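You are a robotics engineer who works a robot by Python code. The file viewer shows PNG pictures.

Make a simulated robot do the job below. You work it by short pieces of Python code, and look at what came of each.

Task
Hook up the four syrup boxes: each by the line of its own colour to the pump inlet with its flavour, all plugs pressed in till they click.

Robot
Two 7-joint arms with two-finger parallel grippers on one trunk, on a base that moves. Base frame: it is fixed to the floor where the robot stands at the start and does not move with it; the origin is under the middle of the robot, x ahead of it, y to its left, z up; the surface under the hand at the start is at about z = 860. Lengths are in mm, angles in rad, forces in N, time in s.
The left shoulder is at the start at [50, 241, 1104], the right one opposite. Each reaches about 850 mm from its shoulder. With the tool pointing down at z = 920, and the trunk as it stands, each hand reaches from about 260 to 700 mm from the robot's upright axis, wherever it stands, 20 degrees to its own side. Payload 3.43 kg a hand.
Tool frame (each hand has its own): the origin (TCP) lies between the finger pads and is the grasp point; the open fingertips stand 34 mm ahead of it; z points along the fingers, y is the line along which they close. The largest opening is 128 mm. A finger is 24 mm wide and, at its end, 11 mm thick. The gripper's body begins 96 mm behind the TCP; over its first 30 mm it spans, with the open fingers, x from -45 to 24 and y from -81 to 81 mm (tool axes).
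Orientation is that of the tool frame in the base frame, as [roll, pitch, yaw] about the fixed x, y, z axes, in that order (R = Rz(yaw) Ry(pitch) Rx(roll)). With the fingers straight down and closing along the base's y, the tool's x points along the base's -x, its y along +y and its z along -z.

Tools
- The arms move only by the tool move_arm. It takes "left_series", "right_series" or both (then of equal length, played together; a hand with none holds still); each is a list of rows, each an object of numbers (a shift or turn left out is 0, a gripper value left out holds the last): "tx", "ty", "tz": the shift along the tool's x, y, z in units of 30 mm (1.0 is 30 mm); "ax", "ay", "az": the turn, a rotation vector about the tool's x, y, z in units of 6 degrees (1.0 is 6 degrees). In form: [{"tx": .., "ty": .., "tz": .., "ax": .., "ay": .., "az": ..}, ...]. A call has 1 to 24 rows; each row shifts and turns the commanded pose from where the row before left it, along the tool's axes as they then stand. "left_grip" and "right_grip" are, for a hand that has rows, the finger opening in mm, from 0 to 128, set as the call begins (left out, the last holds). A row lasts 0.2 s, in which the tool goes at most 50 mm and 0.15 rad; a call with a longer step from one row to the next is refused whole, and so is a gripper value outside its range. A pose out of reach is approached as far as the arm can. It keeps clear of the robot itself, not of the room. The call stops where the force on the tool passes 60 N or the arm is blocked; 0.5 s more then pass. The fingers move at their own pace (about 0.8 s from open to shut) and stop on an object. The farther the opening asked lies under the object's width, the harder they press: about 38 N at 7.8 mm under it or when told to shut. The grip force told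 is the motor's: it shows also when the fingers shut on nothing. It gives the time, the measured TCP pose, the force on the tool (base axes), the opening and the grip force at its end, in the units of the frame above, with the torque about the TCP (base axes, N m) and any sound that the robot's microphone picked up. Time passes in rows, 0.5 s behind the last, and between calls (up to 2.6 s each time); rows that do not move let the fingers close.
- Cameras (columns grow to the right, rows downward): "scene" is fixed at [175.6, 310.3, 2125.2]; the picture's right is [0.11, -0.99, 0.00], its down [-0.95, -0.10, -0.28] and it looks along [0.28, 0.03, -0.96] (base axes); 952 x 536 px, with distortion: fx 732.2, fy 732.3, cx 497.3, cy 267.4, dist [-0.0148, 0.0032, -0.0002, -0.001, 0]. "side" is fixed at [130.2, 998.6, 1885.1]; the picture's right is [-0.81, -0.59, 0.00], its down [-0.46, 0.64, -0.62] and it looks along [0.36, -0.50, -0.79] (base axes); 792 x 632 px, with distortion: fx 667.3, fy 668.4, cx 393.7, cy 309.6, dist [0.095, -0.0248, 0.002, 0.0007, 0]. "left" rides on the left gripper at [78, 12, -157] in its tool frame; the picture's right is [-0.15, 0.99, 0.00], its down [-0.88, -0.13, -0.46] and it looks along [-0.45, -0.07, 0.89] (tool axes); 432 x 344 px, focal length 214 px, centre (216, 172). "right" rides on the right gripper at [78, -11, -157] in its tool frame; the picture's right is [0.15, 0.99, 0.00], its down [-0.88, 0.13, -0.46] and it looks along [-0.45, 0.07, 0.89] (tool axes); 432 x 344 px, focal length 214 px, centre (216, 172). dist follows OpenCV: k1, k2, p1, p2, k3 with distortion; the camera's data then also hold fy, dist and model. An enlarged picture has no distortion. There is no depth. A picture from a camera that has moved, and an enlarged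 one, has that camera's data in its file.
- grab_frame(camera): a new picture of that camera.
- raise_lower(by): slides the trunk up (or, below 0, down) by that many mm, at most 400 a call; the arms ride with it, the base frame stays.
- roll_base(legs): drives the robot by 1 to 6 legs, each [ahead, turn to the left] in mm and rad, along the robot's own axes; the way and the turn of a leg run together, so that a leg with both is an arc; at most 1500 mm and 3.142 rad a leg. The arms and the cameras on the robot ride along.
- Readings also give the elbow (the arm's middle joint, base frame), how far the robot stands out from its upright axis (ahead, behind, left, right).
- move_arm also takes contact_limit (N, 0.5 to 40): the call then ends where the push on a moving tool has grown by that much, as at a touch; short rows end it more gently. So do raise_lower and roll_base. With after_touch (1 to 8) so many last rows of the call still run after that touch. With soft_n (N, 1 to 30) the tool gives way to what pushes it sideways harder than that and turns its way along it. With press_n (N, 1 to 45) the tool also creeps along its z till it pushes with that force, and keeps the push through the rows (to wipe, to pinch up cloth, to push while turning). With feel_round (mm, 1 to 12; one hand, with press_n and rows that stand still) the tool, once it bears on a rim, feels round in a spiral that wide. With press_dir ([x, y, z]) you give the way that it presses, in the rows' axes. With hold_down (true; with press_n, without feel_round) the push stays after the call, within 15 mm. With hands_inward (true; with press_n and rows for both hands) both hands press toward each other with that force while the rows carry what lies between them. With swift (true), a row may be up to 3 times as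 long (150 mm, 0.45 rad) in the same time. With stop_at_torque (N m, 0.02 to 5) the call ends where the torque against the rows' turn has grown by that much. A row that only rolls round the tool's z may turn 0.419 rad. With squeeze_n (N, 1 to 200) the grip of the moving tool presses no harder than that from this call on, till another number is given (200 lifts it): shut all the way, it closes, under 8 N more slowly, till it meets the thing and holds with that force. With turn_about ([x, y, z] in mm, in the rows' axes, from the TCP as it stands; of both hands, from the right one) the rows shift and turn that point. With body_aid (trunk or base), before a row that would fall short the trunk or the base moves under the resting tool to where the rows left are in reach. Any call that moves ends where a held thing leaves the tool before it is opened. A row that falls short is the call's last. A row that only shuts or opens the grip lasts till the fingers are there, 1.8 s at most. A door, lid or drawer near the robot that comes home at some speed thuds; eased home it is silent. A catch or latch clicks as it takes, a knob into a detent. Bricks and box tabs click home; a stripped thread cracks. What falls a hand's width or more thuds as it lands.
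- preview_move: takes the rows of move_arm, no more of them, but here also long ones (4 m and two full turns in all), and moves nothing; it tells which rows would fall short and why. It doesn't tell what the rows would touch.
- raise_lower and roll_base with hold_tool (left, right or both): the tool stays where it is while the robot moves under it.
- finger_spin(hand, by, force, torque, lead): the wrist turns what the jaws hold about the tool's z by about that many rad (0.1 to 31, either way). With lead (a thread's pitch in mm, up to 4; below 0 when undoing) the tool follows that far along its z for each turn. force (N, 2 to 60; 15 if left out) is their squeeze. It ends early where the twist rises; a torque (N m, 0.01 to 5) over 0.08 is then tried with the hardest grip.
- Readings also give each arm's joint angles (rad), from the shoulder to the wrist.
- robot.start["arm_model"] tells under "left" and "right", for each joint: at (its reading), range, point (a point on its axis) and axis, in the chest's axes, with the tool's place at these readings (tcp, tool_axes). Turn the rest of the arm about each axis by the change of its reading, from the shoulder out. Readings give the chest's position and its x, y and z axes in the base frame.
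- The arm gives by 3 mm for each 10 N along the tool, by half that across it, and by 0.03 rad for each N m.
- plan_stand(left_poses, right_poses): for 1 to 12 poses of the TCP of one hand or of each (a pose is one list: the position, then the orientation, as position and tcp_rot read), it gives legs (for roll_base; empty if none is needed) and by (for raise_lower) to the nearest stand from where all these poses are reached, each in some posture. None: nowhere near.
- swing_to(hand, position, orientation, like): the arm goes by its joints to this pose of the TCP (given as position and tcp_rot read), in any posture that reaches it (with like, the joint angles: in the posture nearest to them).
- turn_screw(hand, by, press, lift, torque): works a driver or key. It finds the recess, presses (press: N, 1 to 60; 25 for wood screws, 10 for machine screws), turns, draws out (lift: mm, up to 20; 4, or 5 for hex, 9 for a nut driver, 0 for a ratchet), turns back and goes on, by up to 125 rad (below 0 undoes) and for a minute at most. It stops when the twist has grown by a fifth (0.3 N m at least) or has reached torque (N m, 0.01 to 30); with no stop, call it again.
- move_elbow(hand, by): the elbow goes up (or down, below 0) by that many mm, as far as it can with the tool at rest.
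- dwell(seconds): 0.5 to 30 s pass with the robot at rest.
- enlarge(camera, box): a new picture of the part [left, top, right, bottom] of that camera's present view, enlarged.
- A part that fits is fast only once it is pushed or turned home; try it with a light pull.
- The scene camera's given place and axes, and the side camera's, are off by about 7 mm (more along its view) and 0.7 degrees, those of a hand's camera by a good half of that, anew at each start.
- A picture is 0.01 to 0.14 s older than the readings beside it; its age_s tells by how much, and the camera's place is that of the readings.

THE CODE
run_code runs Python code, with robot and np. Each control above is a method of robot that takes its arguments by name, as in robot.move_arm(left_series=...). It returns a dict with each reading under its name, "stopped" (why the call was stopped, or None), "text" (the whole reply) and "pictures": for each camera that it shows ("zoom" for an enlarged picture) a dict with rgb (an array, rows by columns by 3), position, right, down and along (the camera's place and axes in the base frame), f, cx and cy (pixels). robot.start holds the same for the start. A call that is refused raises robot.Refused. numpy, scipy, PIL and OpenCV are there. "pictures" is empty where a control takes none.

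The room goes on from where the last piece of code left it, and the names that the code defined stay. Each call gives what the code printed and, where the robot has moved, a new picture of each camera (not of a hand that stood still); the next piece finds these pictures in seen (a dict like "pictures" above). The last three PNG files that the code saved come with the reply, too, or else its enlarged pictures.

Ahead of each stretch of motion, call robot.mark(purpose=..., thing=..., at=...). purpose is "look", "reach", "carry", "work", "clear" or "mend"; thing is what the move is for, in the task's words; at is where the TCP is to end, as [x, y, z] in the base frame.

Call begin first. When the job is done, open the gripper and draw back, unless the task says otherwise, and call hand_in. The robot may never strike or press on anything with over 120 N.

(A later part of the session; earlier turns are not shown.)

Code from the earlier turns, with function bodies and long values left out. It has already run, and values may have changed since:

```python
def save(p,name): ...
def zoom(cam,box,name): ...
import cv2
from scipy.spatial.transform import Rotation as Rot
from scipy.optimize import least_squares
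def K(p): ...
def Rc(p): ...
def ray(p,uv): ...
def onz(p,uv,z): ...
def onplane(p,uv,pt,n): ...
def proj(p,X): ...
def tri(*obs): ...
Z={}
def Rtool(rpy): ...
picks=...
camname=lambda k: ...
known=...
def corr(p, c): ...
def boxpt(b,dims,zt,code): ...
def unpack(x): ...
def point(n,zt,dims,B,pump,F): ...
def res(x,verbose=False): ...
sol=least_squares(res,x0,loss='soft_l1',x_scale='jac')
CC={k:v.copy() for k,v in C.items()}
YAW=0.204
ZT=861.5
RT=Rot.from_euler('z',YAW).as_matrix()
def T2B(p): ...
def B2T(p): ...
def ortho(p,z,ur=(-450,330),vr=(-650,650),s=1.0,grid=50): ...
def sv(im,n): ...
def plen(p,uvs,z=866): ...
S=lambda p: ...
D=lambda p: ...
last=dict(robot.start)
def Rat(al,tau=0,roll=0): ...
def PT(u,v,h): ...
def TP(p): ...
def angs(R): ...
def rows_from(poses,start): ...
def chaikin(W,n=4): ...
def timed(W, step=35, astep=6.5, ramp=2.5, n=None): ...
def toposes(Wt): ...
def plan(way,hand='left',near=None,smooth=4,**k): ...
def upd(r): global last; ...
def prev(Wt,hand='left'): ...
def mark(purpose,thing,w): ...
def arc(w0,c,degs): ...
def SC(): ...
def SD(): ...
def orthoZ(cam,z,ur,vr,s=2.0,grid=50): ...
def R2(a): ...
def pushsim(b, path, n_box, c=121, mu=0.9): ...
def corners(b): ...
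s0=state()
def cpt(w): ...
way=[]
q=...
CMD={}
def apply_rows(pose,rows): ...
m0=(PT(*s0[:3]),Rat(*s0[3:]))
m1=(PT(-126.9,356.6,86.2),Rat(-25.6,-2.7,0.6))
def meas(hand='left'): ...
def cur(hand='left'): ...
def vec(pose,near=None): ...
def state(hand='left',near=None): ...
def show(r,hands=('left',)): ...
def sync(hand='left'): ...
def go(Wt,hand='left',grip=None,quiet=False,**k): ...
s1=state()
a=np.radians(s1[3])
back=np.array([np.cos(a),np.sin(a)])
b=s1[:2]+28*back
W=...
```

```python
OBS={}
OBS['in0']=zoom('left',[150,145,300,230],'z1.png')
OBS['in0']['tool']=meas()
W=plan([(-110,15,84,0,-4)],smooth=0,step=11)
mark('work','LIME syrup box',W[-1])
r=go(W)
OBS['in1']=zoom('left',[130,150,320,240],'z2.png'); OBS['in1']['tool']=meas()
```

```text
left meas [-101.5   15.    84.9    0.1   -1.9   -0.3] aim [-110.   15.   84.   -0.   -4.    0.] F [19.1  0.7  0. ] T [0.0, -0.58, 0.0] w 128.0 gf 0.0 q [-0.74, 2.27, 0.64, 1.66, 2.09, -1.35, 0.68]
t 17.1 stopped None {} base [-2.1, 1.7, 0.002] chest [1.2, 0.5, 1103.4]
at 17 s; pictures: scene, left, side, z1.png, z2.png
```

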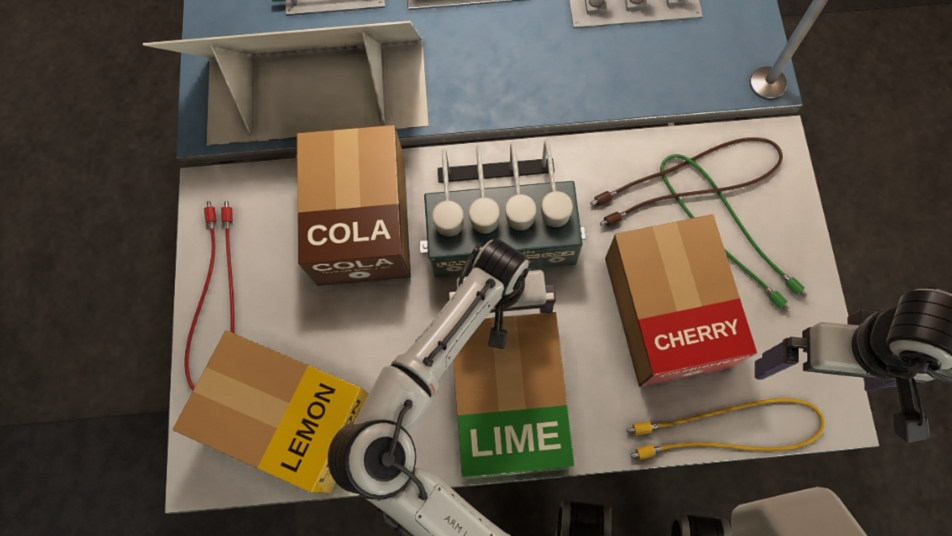

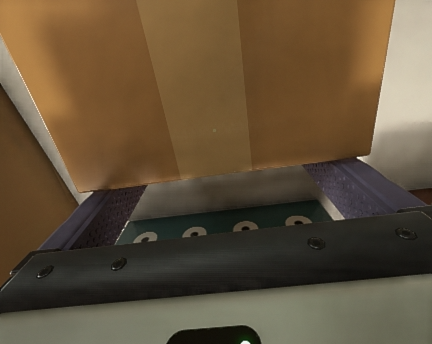

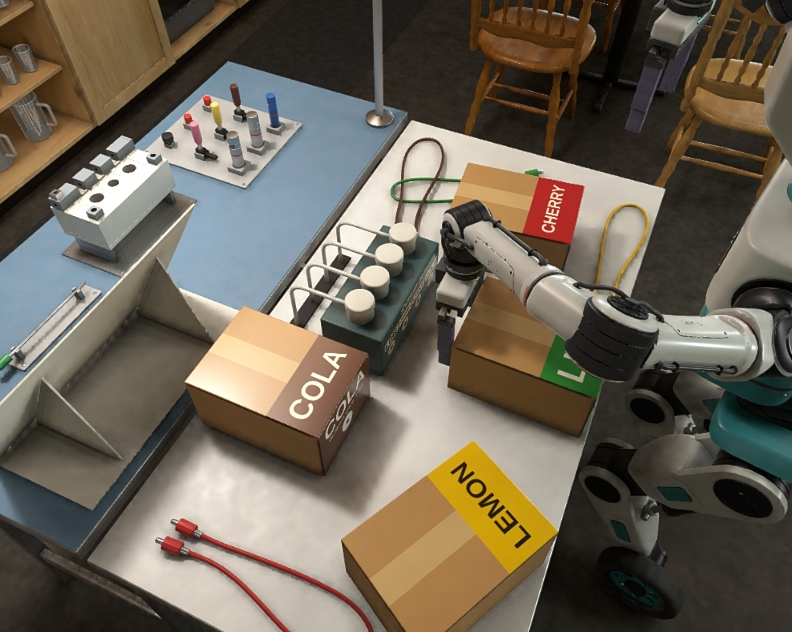

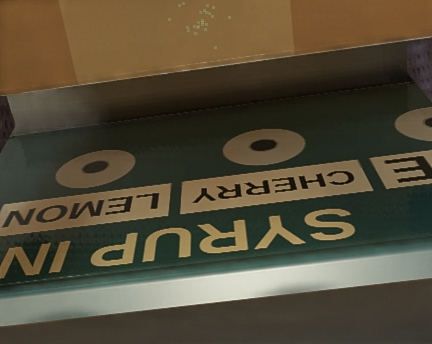

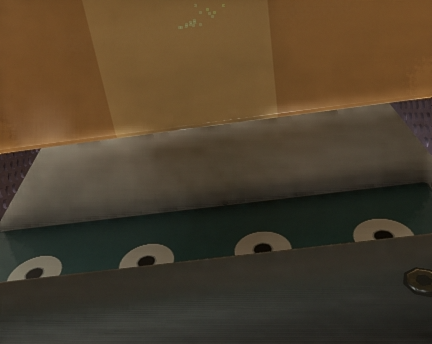

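```python
def ZS(box,name='z1.png'): return corr(zoom('scene',box,name),CC['scene'])
def ZD(box,name='z2.png'): return corr(zoom('side',box,name),CC['side'])
sv(orthoZ('scene',ZT+11,(-370,-260),(-270,-150),6,10),'z1.png')
sv(orthoZ('side',ZT+11,(-370,-260),(-270,-150),6,10),'z2.png')
sv(orthoZ('scene',ZT+128,(-400,0),(-120,600),1.5,50),'z3.png')
W=plan([(-80,15,86,0,-3),(-80,15,190,0,-2),(-150,-60,200,35,0),(-295,-170,170,90,0),(-298,-203,110,95,0),(-298,-203,36,95,0)],astep=7.5,step=40)
print(len(W),prev(W))
```

```text
20 left hand would fall short: row 16, 17, 18, 19 (row 16: joint 2, 7 at its end (1 is at the shoulder); short by 13.0 mm and 0.052 rad; another posture of the arm reaches the last pose; with body_aid the robot looks for a place from which the rows are in reach)
at 17 s; pictures: scene, side, z1.png, z2.png, z3.png
```

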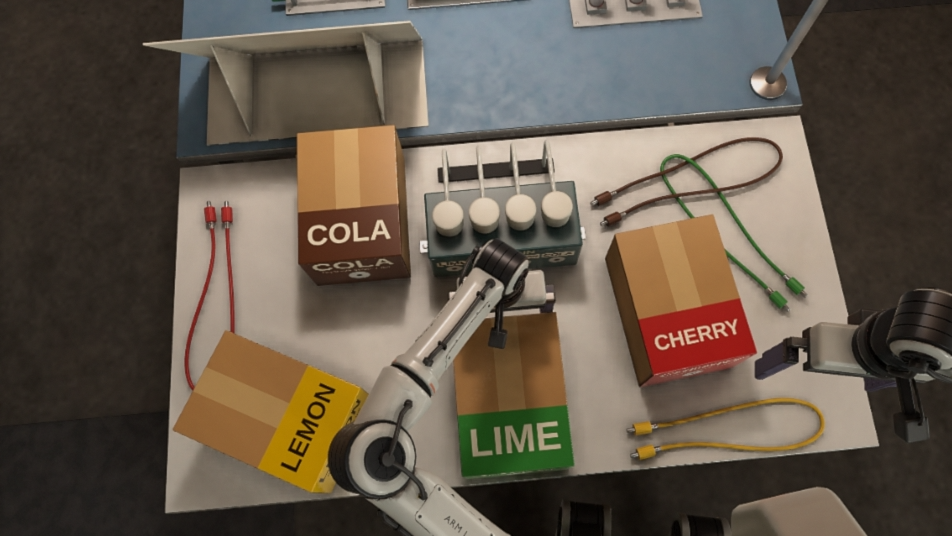

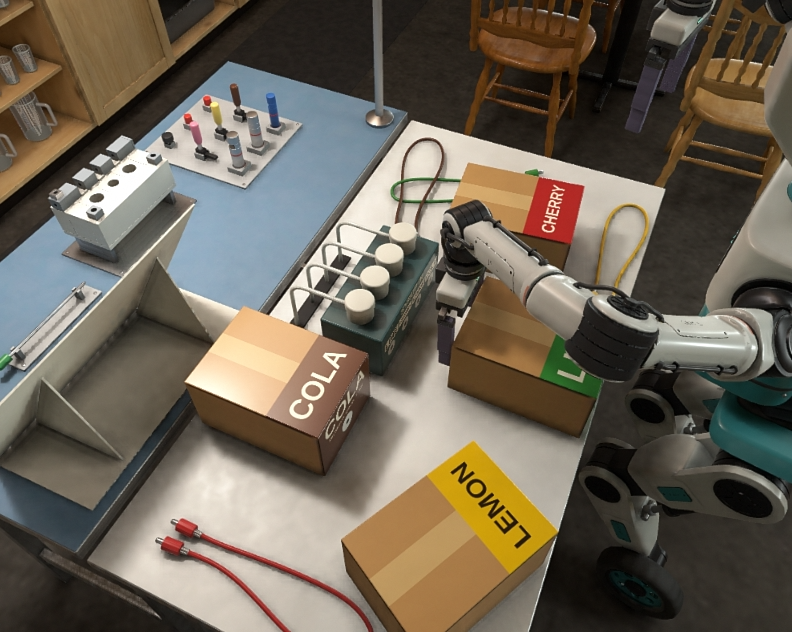

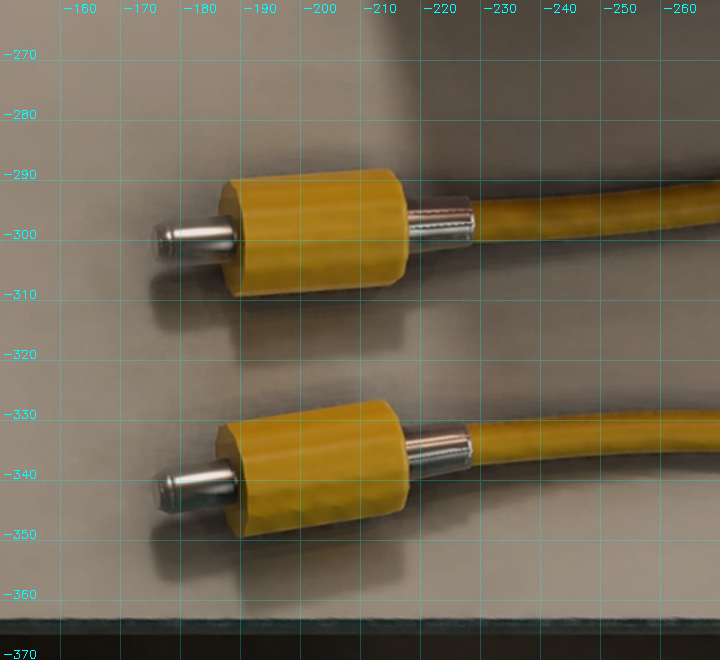

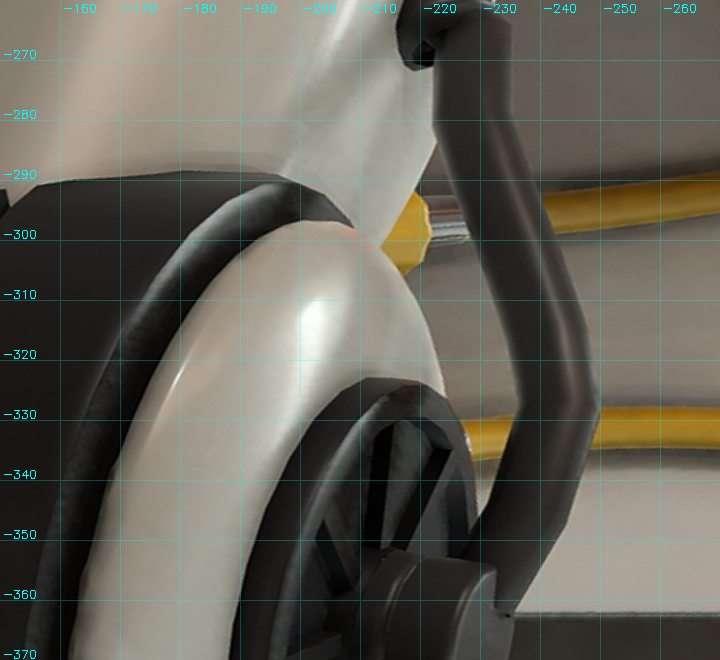

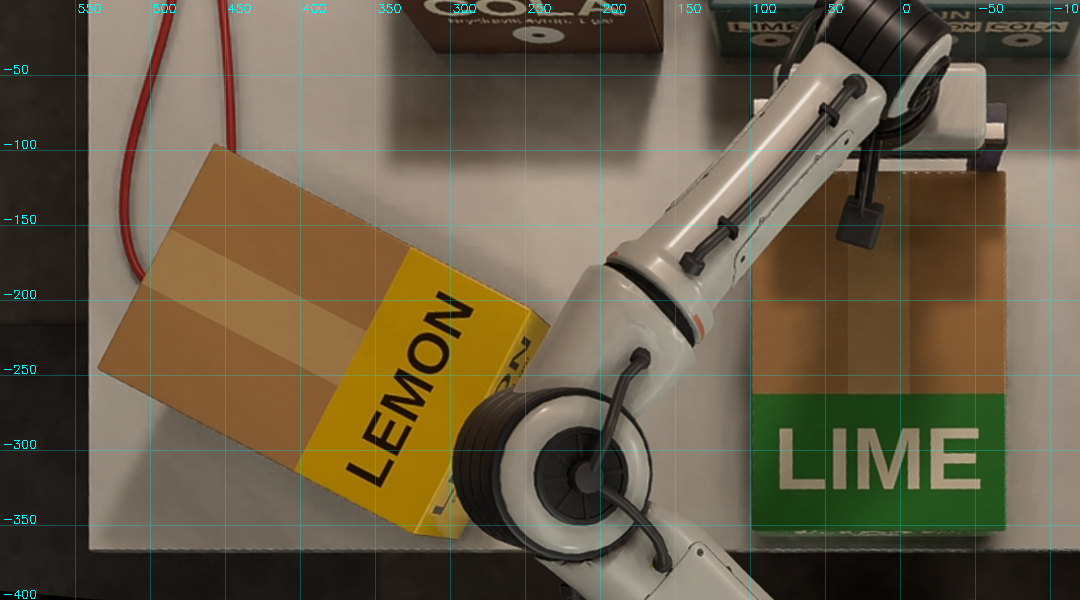

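```python
AM=robot.start['arm_model']
def rodr(a,t):
    Kx=np.array([[0,-a[2],a[1]],[a[2],0,-a[0]],[-a[1],a[0],0]]); return np.eye(3)+np.sin(t)*Kx+(1-np.cos(t))*Kx@Kx
ARM={h:dict(at=np.array(m['at']),lo=np.array(m['range'])[:,0],hi=np.array(m['range'])[:,1],pt=np.array(m['point']),ax=np.array(m['axis'])/np.linalg.norm(m['axis'],axis=1)[:,None],tcp=np.array(m['tcp']),R=np.array(m['tool_axes']).T) for h,m in AM.items()}
def fk(h,q):
    m=ARM[h]; R=np.eye(3); t=np.zeros(3); P=[];A=[]
    for i in range(7):
        P.append(R@m['pt'][i]+t); A.append(R@m['ax'][i]); Ri=rodr(m['ax'][i],q[i]-m['at'][i])
        t=t+R@(m['pt'][i]-Ri@m['pt'][i]); R=R@Ri
    p=R@m['tcp']+t; P=np.array(P);A=np.array(A)
    return p,R@m['R'],np.vstack([np.cross(A,p-P).T/300,A.T]),P
def chestT(stand):
    # stand: u,v,heading(table deg),chest z
    return T2B([stand[0],stand[1],stand[3]]),Rot.from_euler('z',np.radians(stand[2])+YAW).as_matrix()
def ik(h,w,stand,q0,it=60,center=0.05):
    c,Rc_=chestT(stand); pd=Rc_.T@(PT(*w[:3])-c); Rd=Rc_.T@Rat(*w[3:]); m=ARM[h]; q=np.array(q0,float); mid=(m['lo']+m['hi'])/2; hw=(m['hi']-m['lo'])/2
    for k in range(it):
        p,R,J,P=fk(h,q); e=np.r_[(pd-p)/300,Rot.from_matrix(Rd@R.T).as_rotvec()]
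        Ji=J.T@np.linalg.inv(J@J.T+1e-3*np.eye(6)); g=-((q-mid)/hw)**7/hw
        dq=Ji@e+((np.eye(7)-Ji@J)@g*center*6 if k<it-8 else 0); dq*=min(1,.4/max(np.abs(dq).max(),1e-9)); q=np.clip(q+dq,m['lo'],m['hi'])
    p,R,J,P=fk(h,q); err=np.linalg.norm(pd-p)+200*np.linalg.norm(Rot.from_matrix(Rd@R.T).as_rotvec())
    return q,err,np.minimum(q-m['lo'],m['hi']-q).min(),TP(c+Rc_@P[3])
def allsol(h,w,stand,n=24):
    rng=np.random.default_rng(0); m=ARM[h]; out=[]
    for _ in range(n):
        q,e,mg,el=ik(h,w,stand,rng.uniform(m['lo'],m['hi']))
        if e<1.5 and not any(np.abs(q-o[0]).max()<.5 for o in out): out.append((q,mg,el))
    return sorted(out,key=lambda o:-o[1])
S0=(-627,-232,-11.7,1103)
p,R,_,_=fk('left',last['left_joint angles']); print(p+np.array(last['chest position']),last['left_position'])
for h in('left','right'):
  for n,w in {'yA':(-298,-203,36,95,0),'inlet':(-20,-30,70,0,0),'lemon':(-290,268,70,62,0)}.items():
    print(h,n)
    for q,mg,el in allsol(h,w,S0): print('   ',np.round(q,2).tolist(),round(mg,2),el)
```

```text
[464.1 347.6 947.7] [464.5, 348.5, 946.4]
left yA
    [1.74, 0.58, -1.63, 2.23, -1.44, 1.51, 0.36] 0.29 [-237.5   91.1  286.3]
    [2.27, 0.43, -2.15, 2.23, -1.16, 1.03, 0.21] 0.29 [-283.    58.3  419.8]
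    [1.72, 0.58, -1.6, 2.23, 1.7, -1.54, -2.78] 0.22 [-236.6   91.2  280.1]
    [2.6, 0.13, -2.48, 2.23, 2.43, -0.67, 3.0] 0.0 [-355.   -13.8  498.6]
left inlet
    [1.71, 0.78, -1.59, 1.28, -1.5, 1.68, -2.44] 0.33 [-260.7  147.1  273.1]
    [1.63, 0.78, -1.46, 1.28, 1.57, -1.73, 0.7] 0.27 [-258.8  146.3  257.8]
    [-1.04, 2.48, 0.85, 1.28, 2.08, -1.36, 0.61] 0.09 [-272.6  124.6  358.3]
    [2.07, -0.35, 2.23, 1.28, -2.17, -1.31, -0.48] 0.05 [-287.4 -150.3  372.6]
left lemon
    [1.99, 0.07, 1.62, 1.98, -1.94, -1.34, -0.7] 0.47 [-245.4  -23.1  366.8]
    [1.35, 2.04, -1.23, 1.98, -1.42, 1.66, -1.9] 0.34 [-587.7  297.2  275.1]
    [1.35, 2.04, -1.23, 1.98, 1.72, -1.66, 1.25] 0.34 [-587.7  297.3  274.8]
    [2.92, 0.37, 2.13, 1.98, -0.0, 0.74, -2.91] 0.05 [-432.5  105.4  514.9]
    [2.11, 2.0, -1.69, 1.98, -1.63, 2.0, -1.88] 0.01 [-562.7  297.2  182.9]
right yA
    [1.7, -0.06, -1.58, 1.71, 1.69, -1.53, -0.09] 0.34 [-319.7 -502.8  280.4]
    [2.27, -0.21, -2.05, 1.71, -0.83, 0.98, 2.79] 0.19 [-380.6 -446.4  428.1]
right inlet
right lemon
at 17 s; pictures: none, as the robot has not moved
```

```python
qnow=np.array(last['left_joint angles'])
def track(h,ws,stand,q,n=4,verbose=True,names=None):
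    prevw=None; worst=9
    for i,w in enumerate(ws):
        w=np.array(list(w)+[0]*(6-len(w)),float)
        st_=stand[i] if isinstance(stand,list) else stand
        if prevw is not None:
            for t in np.linspace(0,1,n+1)[1:-1]:
                q,e,mg,el=ik(h,prevw+(w-prevw)*t,np.array(prevs)+(np.array(st_)-np.array(prevs))*t,q,it=20)
        q,e,mg,el=ik(h,w,st_,q,it=50); prevw=w; prevs=st_
        if verbose: print(names[i] if names else '',w[:5],np.array(st_),np.round(q,2).tolist(),'err',round(e,1),'mg',round(mg,2),'elbow',np.round(el))
    return q,e,mg
for z in (1000,1103,1200):
  for hd in (-11.7,10):
    for tau in (-10,0,15):
        st_=(-627,-232,hd,z)
        q,e,mg=track('left',[(-100,15,190,0,0),(-298,-203,150,95,tau),(-338,-203,36,99,tau)],st_,qnow,verbose=False)
        print(z,hd,tau,np.round(q,2).tolist(),round(e,1),round(mg,2))
qB=ik('left',(-298,-190,200,95,0,0),S0,[1.74,0.58,-1.63,2.23,-1.44,1.51,0.36])[0]
qA=ik('left',(-85,15,220,0,0,0),S0,qnow)[0]
c,Rc_=chestT(S0)
for t in np.linspace(0,1,11):
    p,R,_,P=fk('left',qA+(qB-qA)*t); print(TP(c+Rc_@p),'z',np.round(RT.T@Rc_@R[:,2],2).tolist(),'elbow',TP(c+Rc_@P[3]),'wrist',TP(c+Rc_@P[5]))
```

```text
1000 -11.7 -10 [-0.28, 2.57, 0.83, 2.34, 2.54, -0.86, 3.0] 42.5 0.0
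1000 -11.7 0 [-0.36, 2.57, 0.92, 2.24, 2.53, -1.03, 3.0] 75.5 0.0
1000 -11.7 15 [-0.49, 2.57, 1.01, 2.11, 2.5, -1.27, 3.0] 121.2 0.0
1000 10 -10 [-0.76, 2.57, 1.28, 2.09, 2.27, -1.05, 3.0] 118.7 0.0
1000 10 0 [-0.75, 2.57, 1.3, 2.02, 2.28, -1.21, 3.0] 163.1 0.0
1000 10 15 [-0.76, 2.57, 1.31, 1.94, 2.29, -1.4, 3.0] 225.1 0.0
1103 -11.7 -10 [-0.38, 2.57, 0.6, 2.48, 2.35, -0.38, 3.0] 136.1 0.0
1103 -11.7 0 [-0.45, 2.57, 0.71, 2.39, 2.33, -0.6, 3.0] 148.5 0.0
1103 -11.7 15 [-0.63, 2.57, 0.87, 2.25, 2.26, -0.95, 3.0] 159.3 0.0
1103 10 -10 [-0.92, 2.57, 1.12, 2.21, 1.91, -0.84, 3.0] 138.7 0.0
1103 10 0 [-0.95, 2.57, 1.18, 2.15, 1.94, -1.04, 3.0] 167.9 0.0
1103 10 15 [-1.0, 2.57, 1.22, 2.07, 1.97, -1.27, 3.0] 217.9 0.0
1200 -11.7 -10 [-0.64, 2.57, 0.33, 2.47, 2.86, 0.1, 2.47] 238.6 0.0
1200 -11.7 0 [-1.15, 2.57, 1.08, 2.33, 1.5, -1.16, 3.0] 214.1 0.0
1200 -11.7 15 [-1.15, 2.57, 1.03, 2.21, 1.68, -1.23, 3.0] 189.0 0.0
1200 10 -10 [-1.15, 2.57, 1.17, 2.21, 1.48, -1.03, 3.0] 226.0 0.0
1200 10 0 [-1.15, 2.57, 1.18, 2.16, 1.56, -1.16, 3.0] 227.6 0.0
1200 10 15 [-1.15, 2.57, 1.18, 2.1, 1.66, -1.32, 3.0] 249.1 0.0
[-85.  15. 220.] z [-0.0, -0.0, -1.0] elbow [-339.2  169.9  413.1] wrist [-85.1  15.  456. ]
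[-15.5 133.6 267.1] z [0.47, 0.08, -0.88] elbow [-398.8  221.5  408.1] wrist [-125.6  115.3  475. ]
[ 19.5 230.9 315.7] z [0.78, 0.16, -0.61] elbow [-444.9  261.8  374.5] wrist [-164.4  194.   459. ]
[ 38.7 270.  354.1] z [0.95, 0.14, -0.27] elbow [-466.8  287.1  323.4] wrist [-186.   237.5  418.7]
[ 51.1 231.6 391.6] z [1.0, -0.03, 0.07] elbow [-460.1  295.6  269.8] wrist [-184.2  238.3  374.8]
[ 37.6 119.3 436.9] z [0.87, -0.33, 0.37] elbow [-427.8  287.4  229.3] wrist [-166.7  197.8  348.5]
[-31.9 -36.7 474. ] z [0.5, -0.69, 0.52] elbow [-379.6  264.9  214. ] wrist [-150.8  125.5  350.5]
[-157.2 -183.3  463.4] z [-0.01, -0.93, 0.37] elbow [-329.5  231.7  229.8] wrist [-154.6   36.1  376.6]
[-284.2 -267.2  380.9] z [-0.41, -0.9, -0.13] elbow [-292.4  192.3  275.2] wrist [-186.4  -54.5  410.5]
[-338.1 -263.5  263.4] z [-0.42, -0.55, -0.72] elbow [-280.3  150.6  341.9] wrist [-239.9 -132.8  433.6]
[-298. -190.  200.] z [0.0, -0.0, -1.0] elbow [-300.3  110.   416.6] wrist [-298. -190.  436.]
at 17 s; pictures: none, as the robot has not moved
```

```python
def family(h,w,stand,q,steps=40,ds=0.06):
    m=ARM[h]; out=[q.copy()]
    for sg in (1,-1):
        x=q.copy(); nprev=None
        for _ in range(steps):
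            J=fk(h,x)[2]; n=np.linalg.svd(J)[2][-1]
            n=n*(sg*np.sign(n[2]) if nprev is None else np.sign(n@nprev)); nprev=n
            x,e,mg,el=ik(h,w,stand,x+ds*n,it=4,center=0)
            if mg<0.03 or e>1: break
            out.append(x.copy())
    return out
def swingdev(h,qa,qb,stand):
    c,Rc_=chestT(stand); X=np.array([TP(c+Rc_@fk(h,qa+(qb-qa)*t)[0]) for t in np.linspace(0,1,21)])
    d=X[-1]-X[0]; s=np.clip((X-X[0])@d/(d@d),0,1); dev=np.linalg.norm(X-X[0]-np.outer(s,d),axis=1).max()
    return dev,min(X[0,2],X[-1,2])-X[:,2].min(),np.linalg.norm(np.diff(X,axis=0),axis=1).sum()
resu=[]
for wa in [(-85,15,215,0,0,0),(-150,40,215,20,0,0),(-200,100,215,30,0,0),(-200,-50,215,45,0,0),(-260,-130,200,80,0,0)]:
    qa,e,mg=track('left',[(-100,15,100,0,0,0),wa],S0,qnow,verbose=False)
    for wb in [(-298,-180,170,95,0,0),(-250,-100,215,70,0,0),(-200,-20,215,45,0,0)]:
        for nm,seed in (('B',[1.74,0.58,-1.63,2.23,-1.44,1.51,0.36]),('A',[2.5,0.2,-2.4,2.1,2.3,-0.9,2.4])):
            q,e,mg,el=ik('left',wb,S0,seed)
            if e>1: continue
            best=min(((swingdev('left',qa,x,S0),x) for x in family('left',wb,S0,q,ds=.12,steps=20)),key=lambda t:t[0][0])
            print(wa[:4],wb[:4],nm,np.round(best[0]),np.round(best[1],2).tolist())
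for hd in (-11.7,0,10,20):
  for z in (1103,1000):
    for w in [(-298,-203,36,94,0,0),(-338,-203,36,99,0,0),(-338,-203,36,99,15,0)]:
        q,e,mg,el=ik('left',w,(-627,-232,hd,z),[2.5,0.2,-2.4,2.1,2.3,-0.9,2.7],it=100); print(hd,z,w,np.round(q,2).tolist(),round(e,1),round(mg,2))
```

```text
(-85, 15, 215, 0) (-298, -180, 170, 95) B [ 297.    0. 1384.] [2.62, 0.54, -2.1, 2.12, -0.75, 1.29, -0.07]
(-85, 15, 215, 0) (-250, -100, 215, 70) B [ 316.    0. 1356.] [2.91, 0.62, -2.47, 2.01, -0.64, 1.38, -0.92]
(-85, 15, 215, 0) (-250, -100, 215, 70) A [161.  53. 611.] [2.9, 0.62, -2.47, 2.01, 2.5, -1.39, 2.23]
(-85, 15, 215, 0) (-200, -20, 215, 45) B [ 357.    3. 1244.] [2.83, 0.86, -2.48, 1.89, -0.86, 1.57, -1.49]
(-85, 15, 215, 0) (-200, -20, 215, 45) A [193.  78. 577.] [2.84, 0.85, -2.49, 1.89, 2.29, -1.56, 1.65]
(-150, 40, 215, 20) (-298, -180, 170, 95) B [ 275.    0. 1099.] [1.69, 0.56, -1.09, 2.12, -1.18, 1.97, 0.38]
(-150, 40, 215, 20) (-250, -100, 215, 70) B [ 287.    0. 1117.] [2.44, 0.86, -1.87, 2.01, -0.91, 1.69, -0.61]
(-150, 40, 215, 20) (-250, -100, 215, 70) A [ 80.  48. 454.] [2.9, 0.62, -2.47, 2.01, 2.5, -1.39, 2.23]
(-150, 40, 215, 20) (-200, -20, 215, 45) B [ 282.    4. 1133.] [2.83, 0.86, -2.48, 1.89, -0.86, 1.57, -1.49]
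(-150, 40, 215, 20) (-200, -20, 215, 45) A [107.  70. 417.] [2.84, 0.85, -2.49, 1.89, 2.29, -1.56, 1.65]
(-200, 100, 215, 30) (-298, -180, 170, 95) B [ 313.    0. 1114.] [1.69, 0.56, -1.09, 2.12, -1.18, 1.97, 0.38]
(-200, 100, 215, 30) (-250, -100, 215, 70) B [ 307.    4. 1182.] [2.91, 0.62, -2.47, 2.01, -0.64, 1.38, -0.92]
(-200, 100, 215, 30) (-250, -100, 215, 70) A [ 52.  51. 303.] [2.5, 0.84, -1.95, 2.01, 2.25, -1.65, 2.5]
(-200, 100, 215, 30) (-200, -20, 215, 45) B [ 287.    4. 1099.] [2.83, 0.86, -2.48, 1.89, -0.86, 1.57, -1.49]
(-200, 100, 215, 30) (-200, -20, 215, 45) A [ 60.  59. 254.] [2.13, 1.06, -1.56, 1.89, 2.01, -1.95, 1.91]
(-200, -50, 215, 45) (-298, -180, 170, 95) B [ 299.    0. 1192.] [2.5, 0.59, -1.97, 2.12, -0.83, 1.38, 0.02]
(-200, -50, 215, 45) (-250, -100, 215, 70) B [ 302.    1. 1194.] [2.91, 0.62, -2.47, 2.01, -0.64, 1.38, -0.92]
(-200, -50, 215, 45) (-250, -100, 215, 70) A [104.  20. 425.] [2.9, 0.62, -2.47, 2.01, 2.5, -1.39, 2.23]
(-200, -50, 215, 45) (-200, -20, 215, 45) B [ 322.    4. 1114.] [2.83, 0.86, -2.48, 1.89, -0.86, 1.57, -1.49]
(-200, -50, 215, 45) (-200, -20, 215, 45) A [106.  48. 401.] [2.84, 0.85, -2.49, 1.89, 2.29, -1.56, 1.65]
(-260, -130, 200, 80) (-298, -180, 170, 95) B [ 328.    0. 1281.] [2.92, 0.31, -2.44, 2.12, -0.43, 1.09, -0.4]
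(-260, -130, 200, 80) (-250, -100, 215, 70) B [ 341.    0. 1184.] [2.91, 0.62, -2.47, 2.01, -0.64, 1.38, -0.92]
(-260, -130, 200, 80) (-250, -100, 215, 70) A [117.   1. 439.] [2.9, 0.62, -2.47, 2.01, 2.5, -1.39, 2.23]
(-260, -130, 200, 80) (-200, -20, 215, 45) B [ 309.    0. 1116.] [2.83, 0.86, -2.48, 1.89, -0.86, 1.57, -1.49]
(-260, -130, 200, 80) (-200, -20, 215, 45) A [ 77.  19. 430.] [2.84, 0.85, -2.49, 1.89, 2.29, -1.56, 1.65]
-11.7 1103 (-298, -203, 36, 94, 0, 0) [2.59, 0.14, -2.47, 2.23, 2.41, -0.68, 3.0] 0.1 0.0
-11.7 1103 (-338, -203, 36, 99, 0, 0) [2.73, 0.01, -2.47, 2.34, 2.63, -0.54, 3.0] 0.1 0.0
-11.7 1103 (-338, -203, 36, 99, 15, 0) [2.68, -0.16, -2.42, 2.14, 2.72, -0.83, 3.0] 0.5 0.0
-11.7 1000 (-298, -203, 36, 94, 0, 0) [2.67, 0.38, -2.23, 2.13, 2.46, -1.1, 3.0] 0.8 0.0
-11.7 1000 (-338, -203, 36, 99, 0, 0) [2.86, 0.27, -2.31, 2.23, 2.67, -0.97, 3.0] 0.8 0.0
-11.7 1000 (-338, -203, 36, 99, 15, 0) [2.8, 0.06, -2.28, 2.05, 2.72, -1.2, 3.0] 0.8 0.0
0 1103 (-298, -203, 36, 94, 0, 0) [2.44, 0.06, -2.28, 2.05, 2.34, -0.81, 2.97] 0.0 0.03
0 1103 (-338, -203, 36, 99, 0, 0) [2.6, -0.04, -2.31, 2.17, 2.52, -0.66, 3.0] 0.1 0.0
0 1103 (-338, -203, 36, 99, 15, 0) [2.57, -0.22, -2.27, 1.97, 2.6, -0.94, 3.0] 0.8 0.0
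0 1000 (-298, -203, 36, 94, 0, 0) [2.49, 0.24, -2.05, 1.95, 2.39, -1.17, 2.95] 0.0 0.05
0 1000 (-338, -203, 36, 99, 0, 0) [2.66, 0.19, -2.11, 2.07, 2.56, -1.05, 3.0] 0.4 0.0
0 1000 (-338, -203, 36, 99, 15, 0) [2.64, -0.02, -2.1, 1.89, 2.6, -1.28, 3.0] 0.6 0.0
10 1103 (-298, -203, 36, 94, 0, 0) [2.31, -0.03, -2.13, 1.89, 2.26, -0.93, 2.93] 0.0 0.07
10 1103 (-338, -203, 36, 99, 0, 0) [2.48, -0.1, -2.18, 2.03, 2.42, -0.77, 2.99] 0.0 0.01
10 1103 (-338, -203, 36, 99, 15, 0) [2.45, -0.28, -2.14, 1.83, 2.47, -1.06, 3.0] 1.3 0.0
10 1000 (-298, -203, 36, 94, 0, 0) [2.39, 0.1, -1.93, 1.8, 2.36, -1.23, 2.87] 0.0 0.13
10 1000 (-338, -203, 36, 99, 0, 0) [2.53, 0.09, -1.97, 1.93, 2.47, -1.12, 2.97] 0.0 0.03
10 1000 (-338, -203, 36, 99, 15, 0) [2.5, -0.11, -1.95, 1.75, 2.48, -1.38, 3.0] 0.0 0.0
20 1103 (-298, -203, 36, 94, 0, 0) [2.15, -0.12, -1.96, 1.74, 2.13, -1.09, 2.89] 0.0 0.11
20 1103 (-338, -203, 36, 99, 0, 0) [2.35, -0.17, -2.04, 1.89, 2.31, -0.9, 2.97] 0.0 0.03
20 1103 (-338, -203, 36, 99, 15, 0) [2.31, -0.34, -2.0, 1.7, 2.3, -1.2, 3.0] 2.2 0.0
20 1000 (-298, -203, 36, 94, 0, 0) [2.29, -0.05, -1.81, 1.65, 2.29, -1.31, 2.8] 0.0 0.2
20 1000 (-338, -203, 36, 99, 0, 0) [2.43, -0.03, -1.85, 1.8, 2.41, -1.19, 2.91] 0.0 0.1
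20 1000 (-338, -203, 36, 99, 15, 0) [2.42, -0.22, -1.83, 1.62, 2.39, -1.46, 2.94] 0.0 0.06
at 17 s; pictures: none, as the robot has not moved
```

```python
def go2(WL,WR,lg=None,rg=None,**k):
    sl,sr=cur('left'),cur('right'); a=dict(left_series=rows_from(toposes(WL),sl),right_series=rows_from(toposes(WR),sr),**k)
    if lg is not None: a['left_grip']=lg
    if rg is not None: a['right_grip']=rg
    r=upd(robot.move_arm(**a)); CMD['left']=apply_rows(sl,a['left_series']); CMD['right']=apply_rows(sr,a['right_series']); show(r,('left','right'))
    if r['stopped']: sync('left'); sync('right')
    return r
WL=plan([(-82,15,86,0,-3),(-80,15,195,0,-2),(-100,22,220,6,0),(-150,40,220,20,0)],n=11)
WR=plan([(-370,-600,362,-25,0)],hand='right',smooth=0,n=11)
print(WL); print(prev(WL),prev(WR,'right'))
mark('clear','LIME syrup box',WL[-1])
r=go2(WL,WR,lg=50)
```

```text
[[-104.6   15.    84.4   -0.    -3.8    0. ]
 [ -89.7   15.    89.8   -0.    -3.2    0. ]
 [ -82.4   15.   115.8   -0.    -2.8    0. ]
 [ -81.    15.   143.     0.    -2.5    0. ]
 [ -81.4   15.3  170.2    0.3   -2.1    0. ]
 [ -85.2   16.8  197.2    1.5   -1.5    0. ]
 [ -99.7   21.9  215.2    5.8   -0.4    0. ]
 [-117.5   28.3  219.5   10.9   -0.     0. ]
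 [-135.5   34.8  220.    15.9    0.     0. ]
 [-146.4   38.7  220.    19.     0.     0. ]
 [-150.    40.   220.    20.     0.     0. ]]
every row is in reach every row is in reach
left meas [-152.    38.5  220.5   20.    -0.1   -0.3] aim [-150.   40.  220.   20.   -0.    0.] F [-0.4  0.3 -0.4] T [0.03, -0.04, 0.03] w 49.8 gf 0.2 q [-0.36, 2.22, 0.62, 1.68, 2.19, -1.65, 1.01]
right meas [-372.1 -599.7  364.4  -25.     0.1    0.4] aim [-370. -600.  362.  -25.    0.   -0.] F [-0.  -0.7 -0.2] T [-0.01, -0.01, -0.01] w 127.9 gf 0.1 q [2.95, 0.83, -2.24, 1.6, -0.72, 2.01, -2.26]
t 19.7 stopped None {} base [-2.2, 1.7, 0.002] chest [0.5, 0.7, 1103.9]
at 20 s; pictures: scene, right, left, side
```

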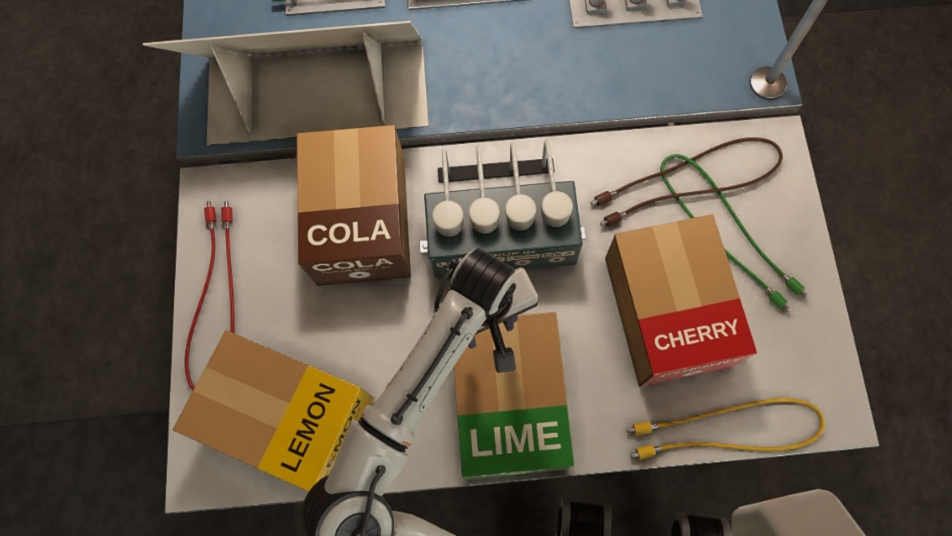

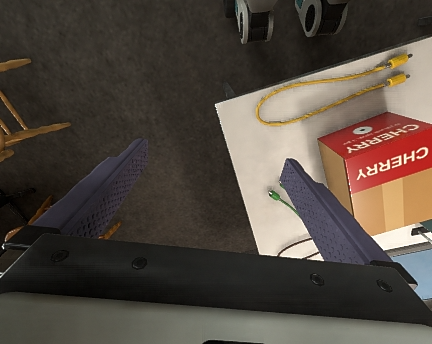

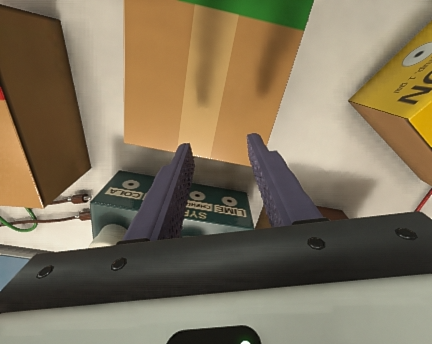

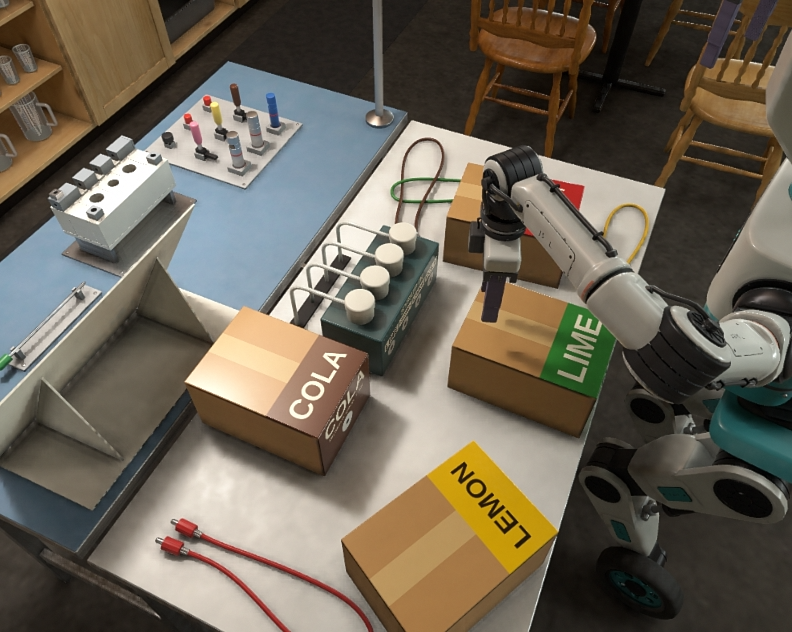

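```python
def keep(name,cam,box,fn):
    p=zoom(cam,box,fn); p['tool']=meas(cam) if cam in('left','right') else None; OBS[name]=p; return p
keep('in2','left',[90,130,270,240],'z1.png')
keep('lem0','left',[330,20,432,130],'z2.png')
wb=(-298,-185,220,95,0,0)
qB=ik('left',wb,S0,[1.9,0.58,-1.4,2.1,-1.15,1.7,0.3])[0]; print(np.round(qB,2).tolist())
mark('reach','yellow line plug',wb)
try:
    r=upd(robot.swing_to(hand='left',position=[float(x) for x in PT(*wb[:3])],orientation=[float(x) for x in Rot.from_matrix(Rat(*wb[3:])).as_euler('xyz')],like=[float(x) for x in qB]))
    sync(); show(r); print(r['text'][:300])
except robot.Refused as e: print('refused',e)
```

```text
[2.34, 0.61, -1.67, 2.0, -0.85, 1.63, 0.1]
left meas [-298.  -183.8  219.4   94.9   -0.1   -0.3] aim [-298.  -183.8  219.4   94.9   -0.1   -0.3] F [-0.3  0.3  0.9] T [0.0, -0.04, 0.01] w 49.8 gf 0.1 q [2.29, 0.62, -1.61, 2.0, -0.88, 1.66, 0.13]
t 27.7 stopped None {} base [-2.2, 1.7, 0.002] chest [0.5, 0.7, 1104.0]
time: 27.7
left_position: [312.3, 114.0, 1080.9]
left_tcp_rot: [-3.137, -0.001, -1.281]
left_ft_force: [-0.3, 0.2, 0.9]
left_wrist_torque: [0.01, -0.04, 0.01]
left_gripper_width: 49.8
left_gripper_force: 0.1
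left_joint angles: [2.288, 0.616, -1.609, 2.005, -0.881, 1.665, 0.129]
left_elbow: [251.3, 4
at 28 s; pictures: scene, left, side, z1.png, z2.png
```

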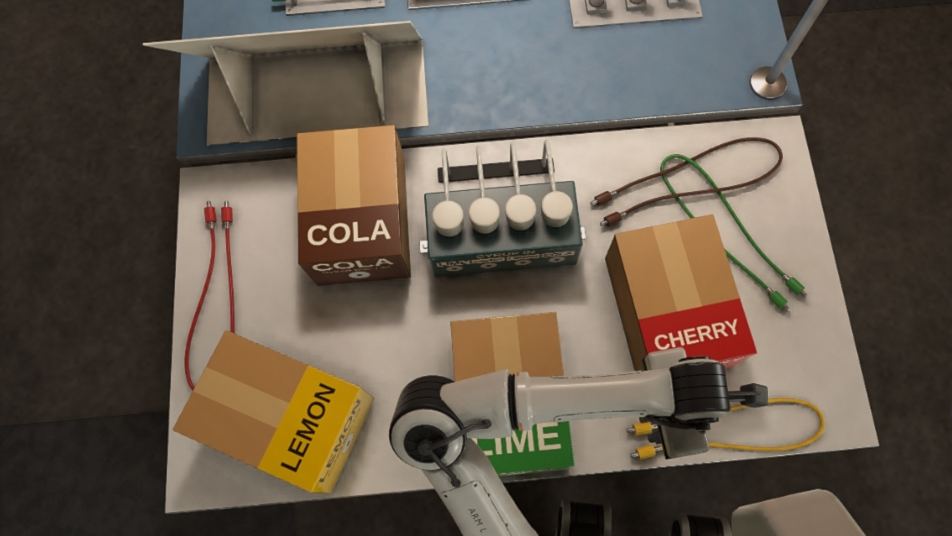

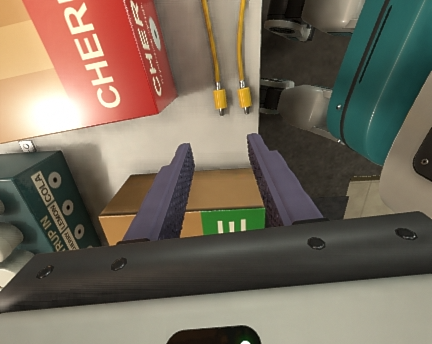

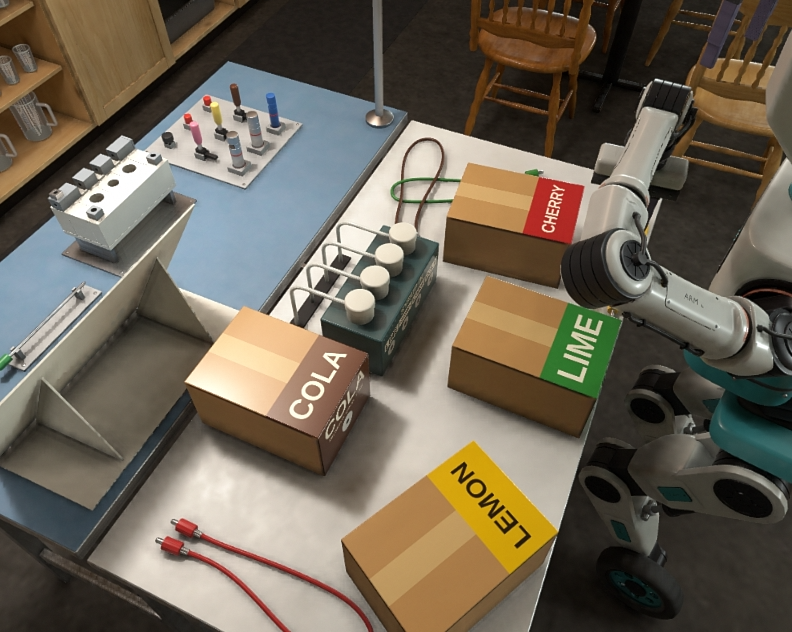

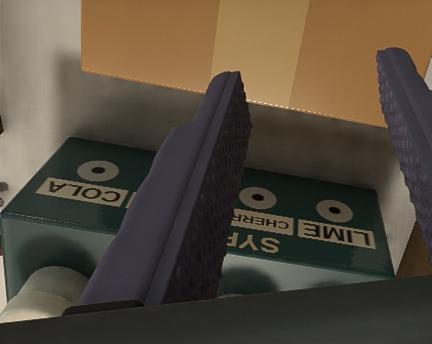

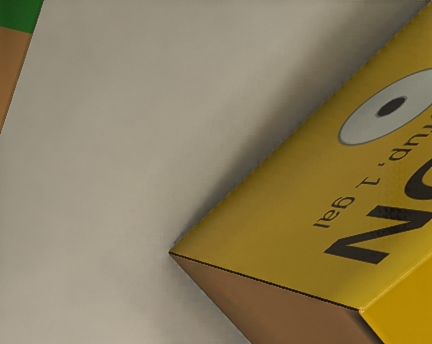

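```python
keep('y0','left',[195,65,275,129],'z1.png')
keep('in3','left',[0,135,125,255],'z2.png')
keep('ch0','left',[90,0,220,125],'z3.png')
```

```text
at 28 s; pictures: z1.png, z2.png, z3.png
```

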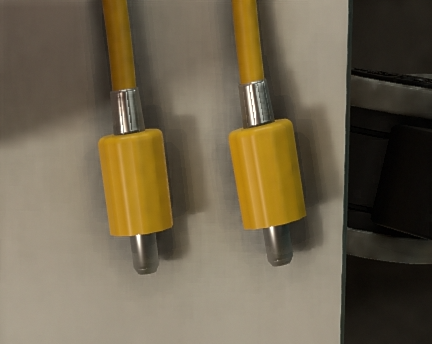

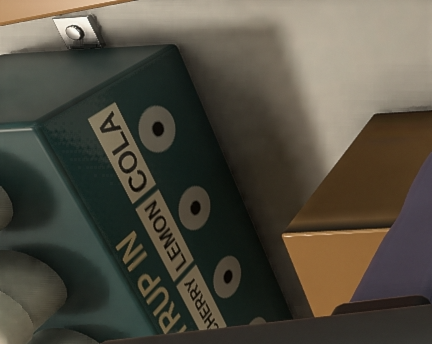

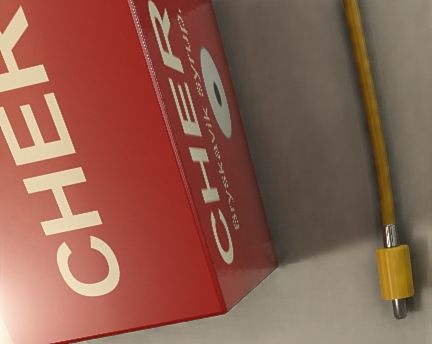

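```python
def blob(p,uv,r=16):
    g=np.asarray(p['rgb']).astype(float).mean(2); g=cv2.GaussianBlur(g,(0,0),.8); x,y=int(uv[0]),int(uv[1])
    y0,x0=max(0,y-r),max(0,x-r); w=g[y0:y+r+1,x0:x+r+1]; lo=g[y-1:y+2,x-1:x+2].min(); hi=np.percentile(w,80)
    n,lab=cv2.connectedComponents((w<(lo+hi)/2).astype('uint8')); m=lab==lab[y-y0,x-x0]
    yy,xx=np.nonzero(m); return (xx.mean()+x0,yy.mean()+y0),m.sum()
newp={'in0':{'i1':(264,146),'i2':(96,167)},'in1':{'i1':(263,249),'i2':(147,261),'i3':(34,273)},'in2':{'i0':(335,210),'i1':(257,198),'i3':(97,170)},'in3':{'i3':(158,128),'i2':(195,208),'i1':(228,276)},'ch0':{'cherry s':(217,94)}}
for k,d in newp.items():
    for n in d:
        b=blob(OBS[k],d[n],18); print(k,n,d[n],np.round(b[0],1),b[1])
        if np.hypot(*(np.array(b[0])-d[n]))<2: d[n]=b[0]
newp['ch0'].update({'cherry bFL':(278,266),'cherry tFL':(226,313),'y1':(400,318)}); newp['y0']={'y1':(146,271),'y2':(280,263)}
newp['in2'].update({'fa':(239,71),'fb':(377,51)})
t=OBS['in2']['tool']; known['fa']=t[0]+t[1]@[11.5,-24.9,33.5]; known['fb']=t[0]+t[1]@[11.5,24.9,33.5]
for k,d in newp.items(): Z[k]=OBS[k]; picks[k]=d
_cn=camname
camname=lambda k:'left' if k in OBS else _cn(k)
picks['sc_c'].pop('g1',None); picks['sc_c']['g1']=(539,217); picks['r_a']['g1']=(161,197)
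sol=least_squares(res,sol.x,loss='soft_l1',x_scale='jac')
C,zt,dims,B,pump,F=unpack(sol.x); res(sol.x,True)
np.set_printoptions(precision=4); print(C,zt,dims,sep='\n'); np.set_printoptions(precision=1)
for i in range(4): print('inlet',i,TP(point('i%d'%i,zt,dims,B,pump,F)))
print('pump yaw',pump[3]); 
for n in ('y1','y2','cherry s','cola s'): print(n,TP(point(n,zt,dims,B,pump,F)))
```

```text
in0 i1 (264, 146) [263.  144.7] 250
in0 i2 (96, 167) [ 95.  166.6] 233
in1 i1 (263, 249) [262.2 248.1] 147
in1 i2 (147, 261) [147.5 270. ] 660
in1 i3 (34, 273) [ 34.8 282.1] 642
in2 i0 (335, 210) [334. 210.] 60
in2 i1 (257, 198) [257.5 197. ] 63
in2 i3 (97, 170) [ 97.9 169.8] 70
in3 i3 (158, 128) [157.7 128.4] 133
in3 i2 (195, 208) [195.2 207.5] 109
in3 i1 (228, 276) [227.6 276.2] 89
ch0 cherry s (217, 94) [217.2  94.4] 79
sc_b lemon bBR [-0.1 -3.1]
sc_c cherry tFL [1.9 1.6]
sc_c cherry bFL [-3.7  0.4]
sd_a cola bBL [-0.8 -2.4]
sd_a cola bFL [2.1 0.3]
sd_b lime bFL [0.3 2.4]
sd_b lemon tFR [2.  1.1]
sd_b y1 [-1.9 -0.7]
l_a lemon bFR [-2.   1.2]
r_a g1 [-2.7  2.2]
sd_c fLLo [-4.6  0.3]
sd_c fLRi [-4.4  1. ]
sd_c fRRi [-3.8  0.7]
in2 i3 [1.7 2. ]
in2 fa [6.  5.9]
in2 fb [-1.1  7. ]
{'scene': array([-0.0511,  2.5226,  1.7174,  0.0193, -0.0117, -0.0062]), 'side': array([ 3.7652, -2.9108, -3.3108,  0.0055, -0.0089, -0.0076]), 'left': array([-3.9253,  1.1938,  6.2393, -0.0064, -0.0042,  0.0021]), 'right': array([-0.3227, -5.2282,  1.1856, -0.0005,  0.0038,  0.0025])}
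863.1362683580626
[238.0824 168.307  127.2498  40.7968]
inlet 0 [-3.1 87.8 44.4]
inlet 1 [-3.1 28.  44.4]
inlet 2 [ -3.1 -31.8  44.4]
inlet 3 [ -3.1 -91.6  44.4]
pump yaw 0.20411087435970007
y1 [-303.  -177.5   11.4]
y2 [-344.3 -177.6   12.6]
cherry s [-221.5 -294.4   42.4]
cola s [  1.4 252.7  42.4]
at 28 s; pictures: none, as the robot has not moved
```

```python
CC={k:v.copy() for k,v in C.items()}
LC=lambda p:corr(p,CC['left'])
p=LC(OBS['y0'])
for n,uv in {'tip':(146,268),'bf':(141,226),'bb':(130,134),'fer':(125,91),'L':(104,180),'R':(169,178),'tipB':(280,260),'ferB':(255,83)}.items(): print(n,TP(onz(p,uv,ZT+11)))
def tcp_for(G,al,tau,d=28,x=0):
    # G: table (u,v,h) of the point held at tool (x,0,d)
    R=Rat(al,tau); return np.r_[TP(PT(*G)-R@np.array([x,0,d])),al,tau,0]
tip=TP(onz(p,(146,268),ZT+11)); fer=TP(onz(p,(125,91),ZT+11)); d=(tip-fer); L=np.linalg.norm(d); d/=L; al=np.degrees(np.arctan2(d[1],d[0])); print(L,al)
G=(tip+fer)/2-2.0*d
wg=tcp_for(G,al,10); wpre=wg+[0,0,30,0,0,0]; print(wg)
W=plan([wpre+[0,0,50,0,0,0],wpre],step=30); print(prev(W))
mark('reach','yellow line plug',wg)
r=go(W,grip=31)
keep('y1','left',[160,95,280,190],'z1.png')
```

```text
tip [-303.1 -178.4   11. ]
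bf [-302.2 -191.1   11. ]
bb [-300.4 -217.7   11. ]
fer [-299.6 -229.5   11. ]
L [-291.9 -205.3   11. ]
R [-311.3 -204.6   11. ]
tipB [-344.5 -178.1   11. ]
ferB [-337.3 -229.2   11. ]
51.22572310145618 93.81965156029631
[-300.9 -210.8   38.6   93.8   10.     0. ]
every row is in reach
left meas [-300.8 -212.3   69.4   94.     9.9    0.3] aim [-300.9 -210.8   68.6   93.8   10.    -0. ] F [-0.6 -1.   0. ] T [-0.01, 0.02, -0.04] w 31.1 gf 0.0 q [2.07, 0.38, -1.85, 2.08, -1.14, 1.45, 0.28]
t 29.5 stopped None {} base [-2.2, 1.7, 0.002] chest [0.9, -1.2, 1103.9]
at 30 s; pictures: scene, left, side, z1.png
```

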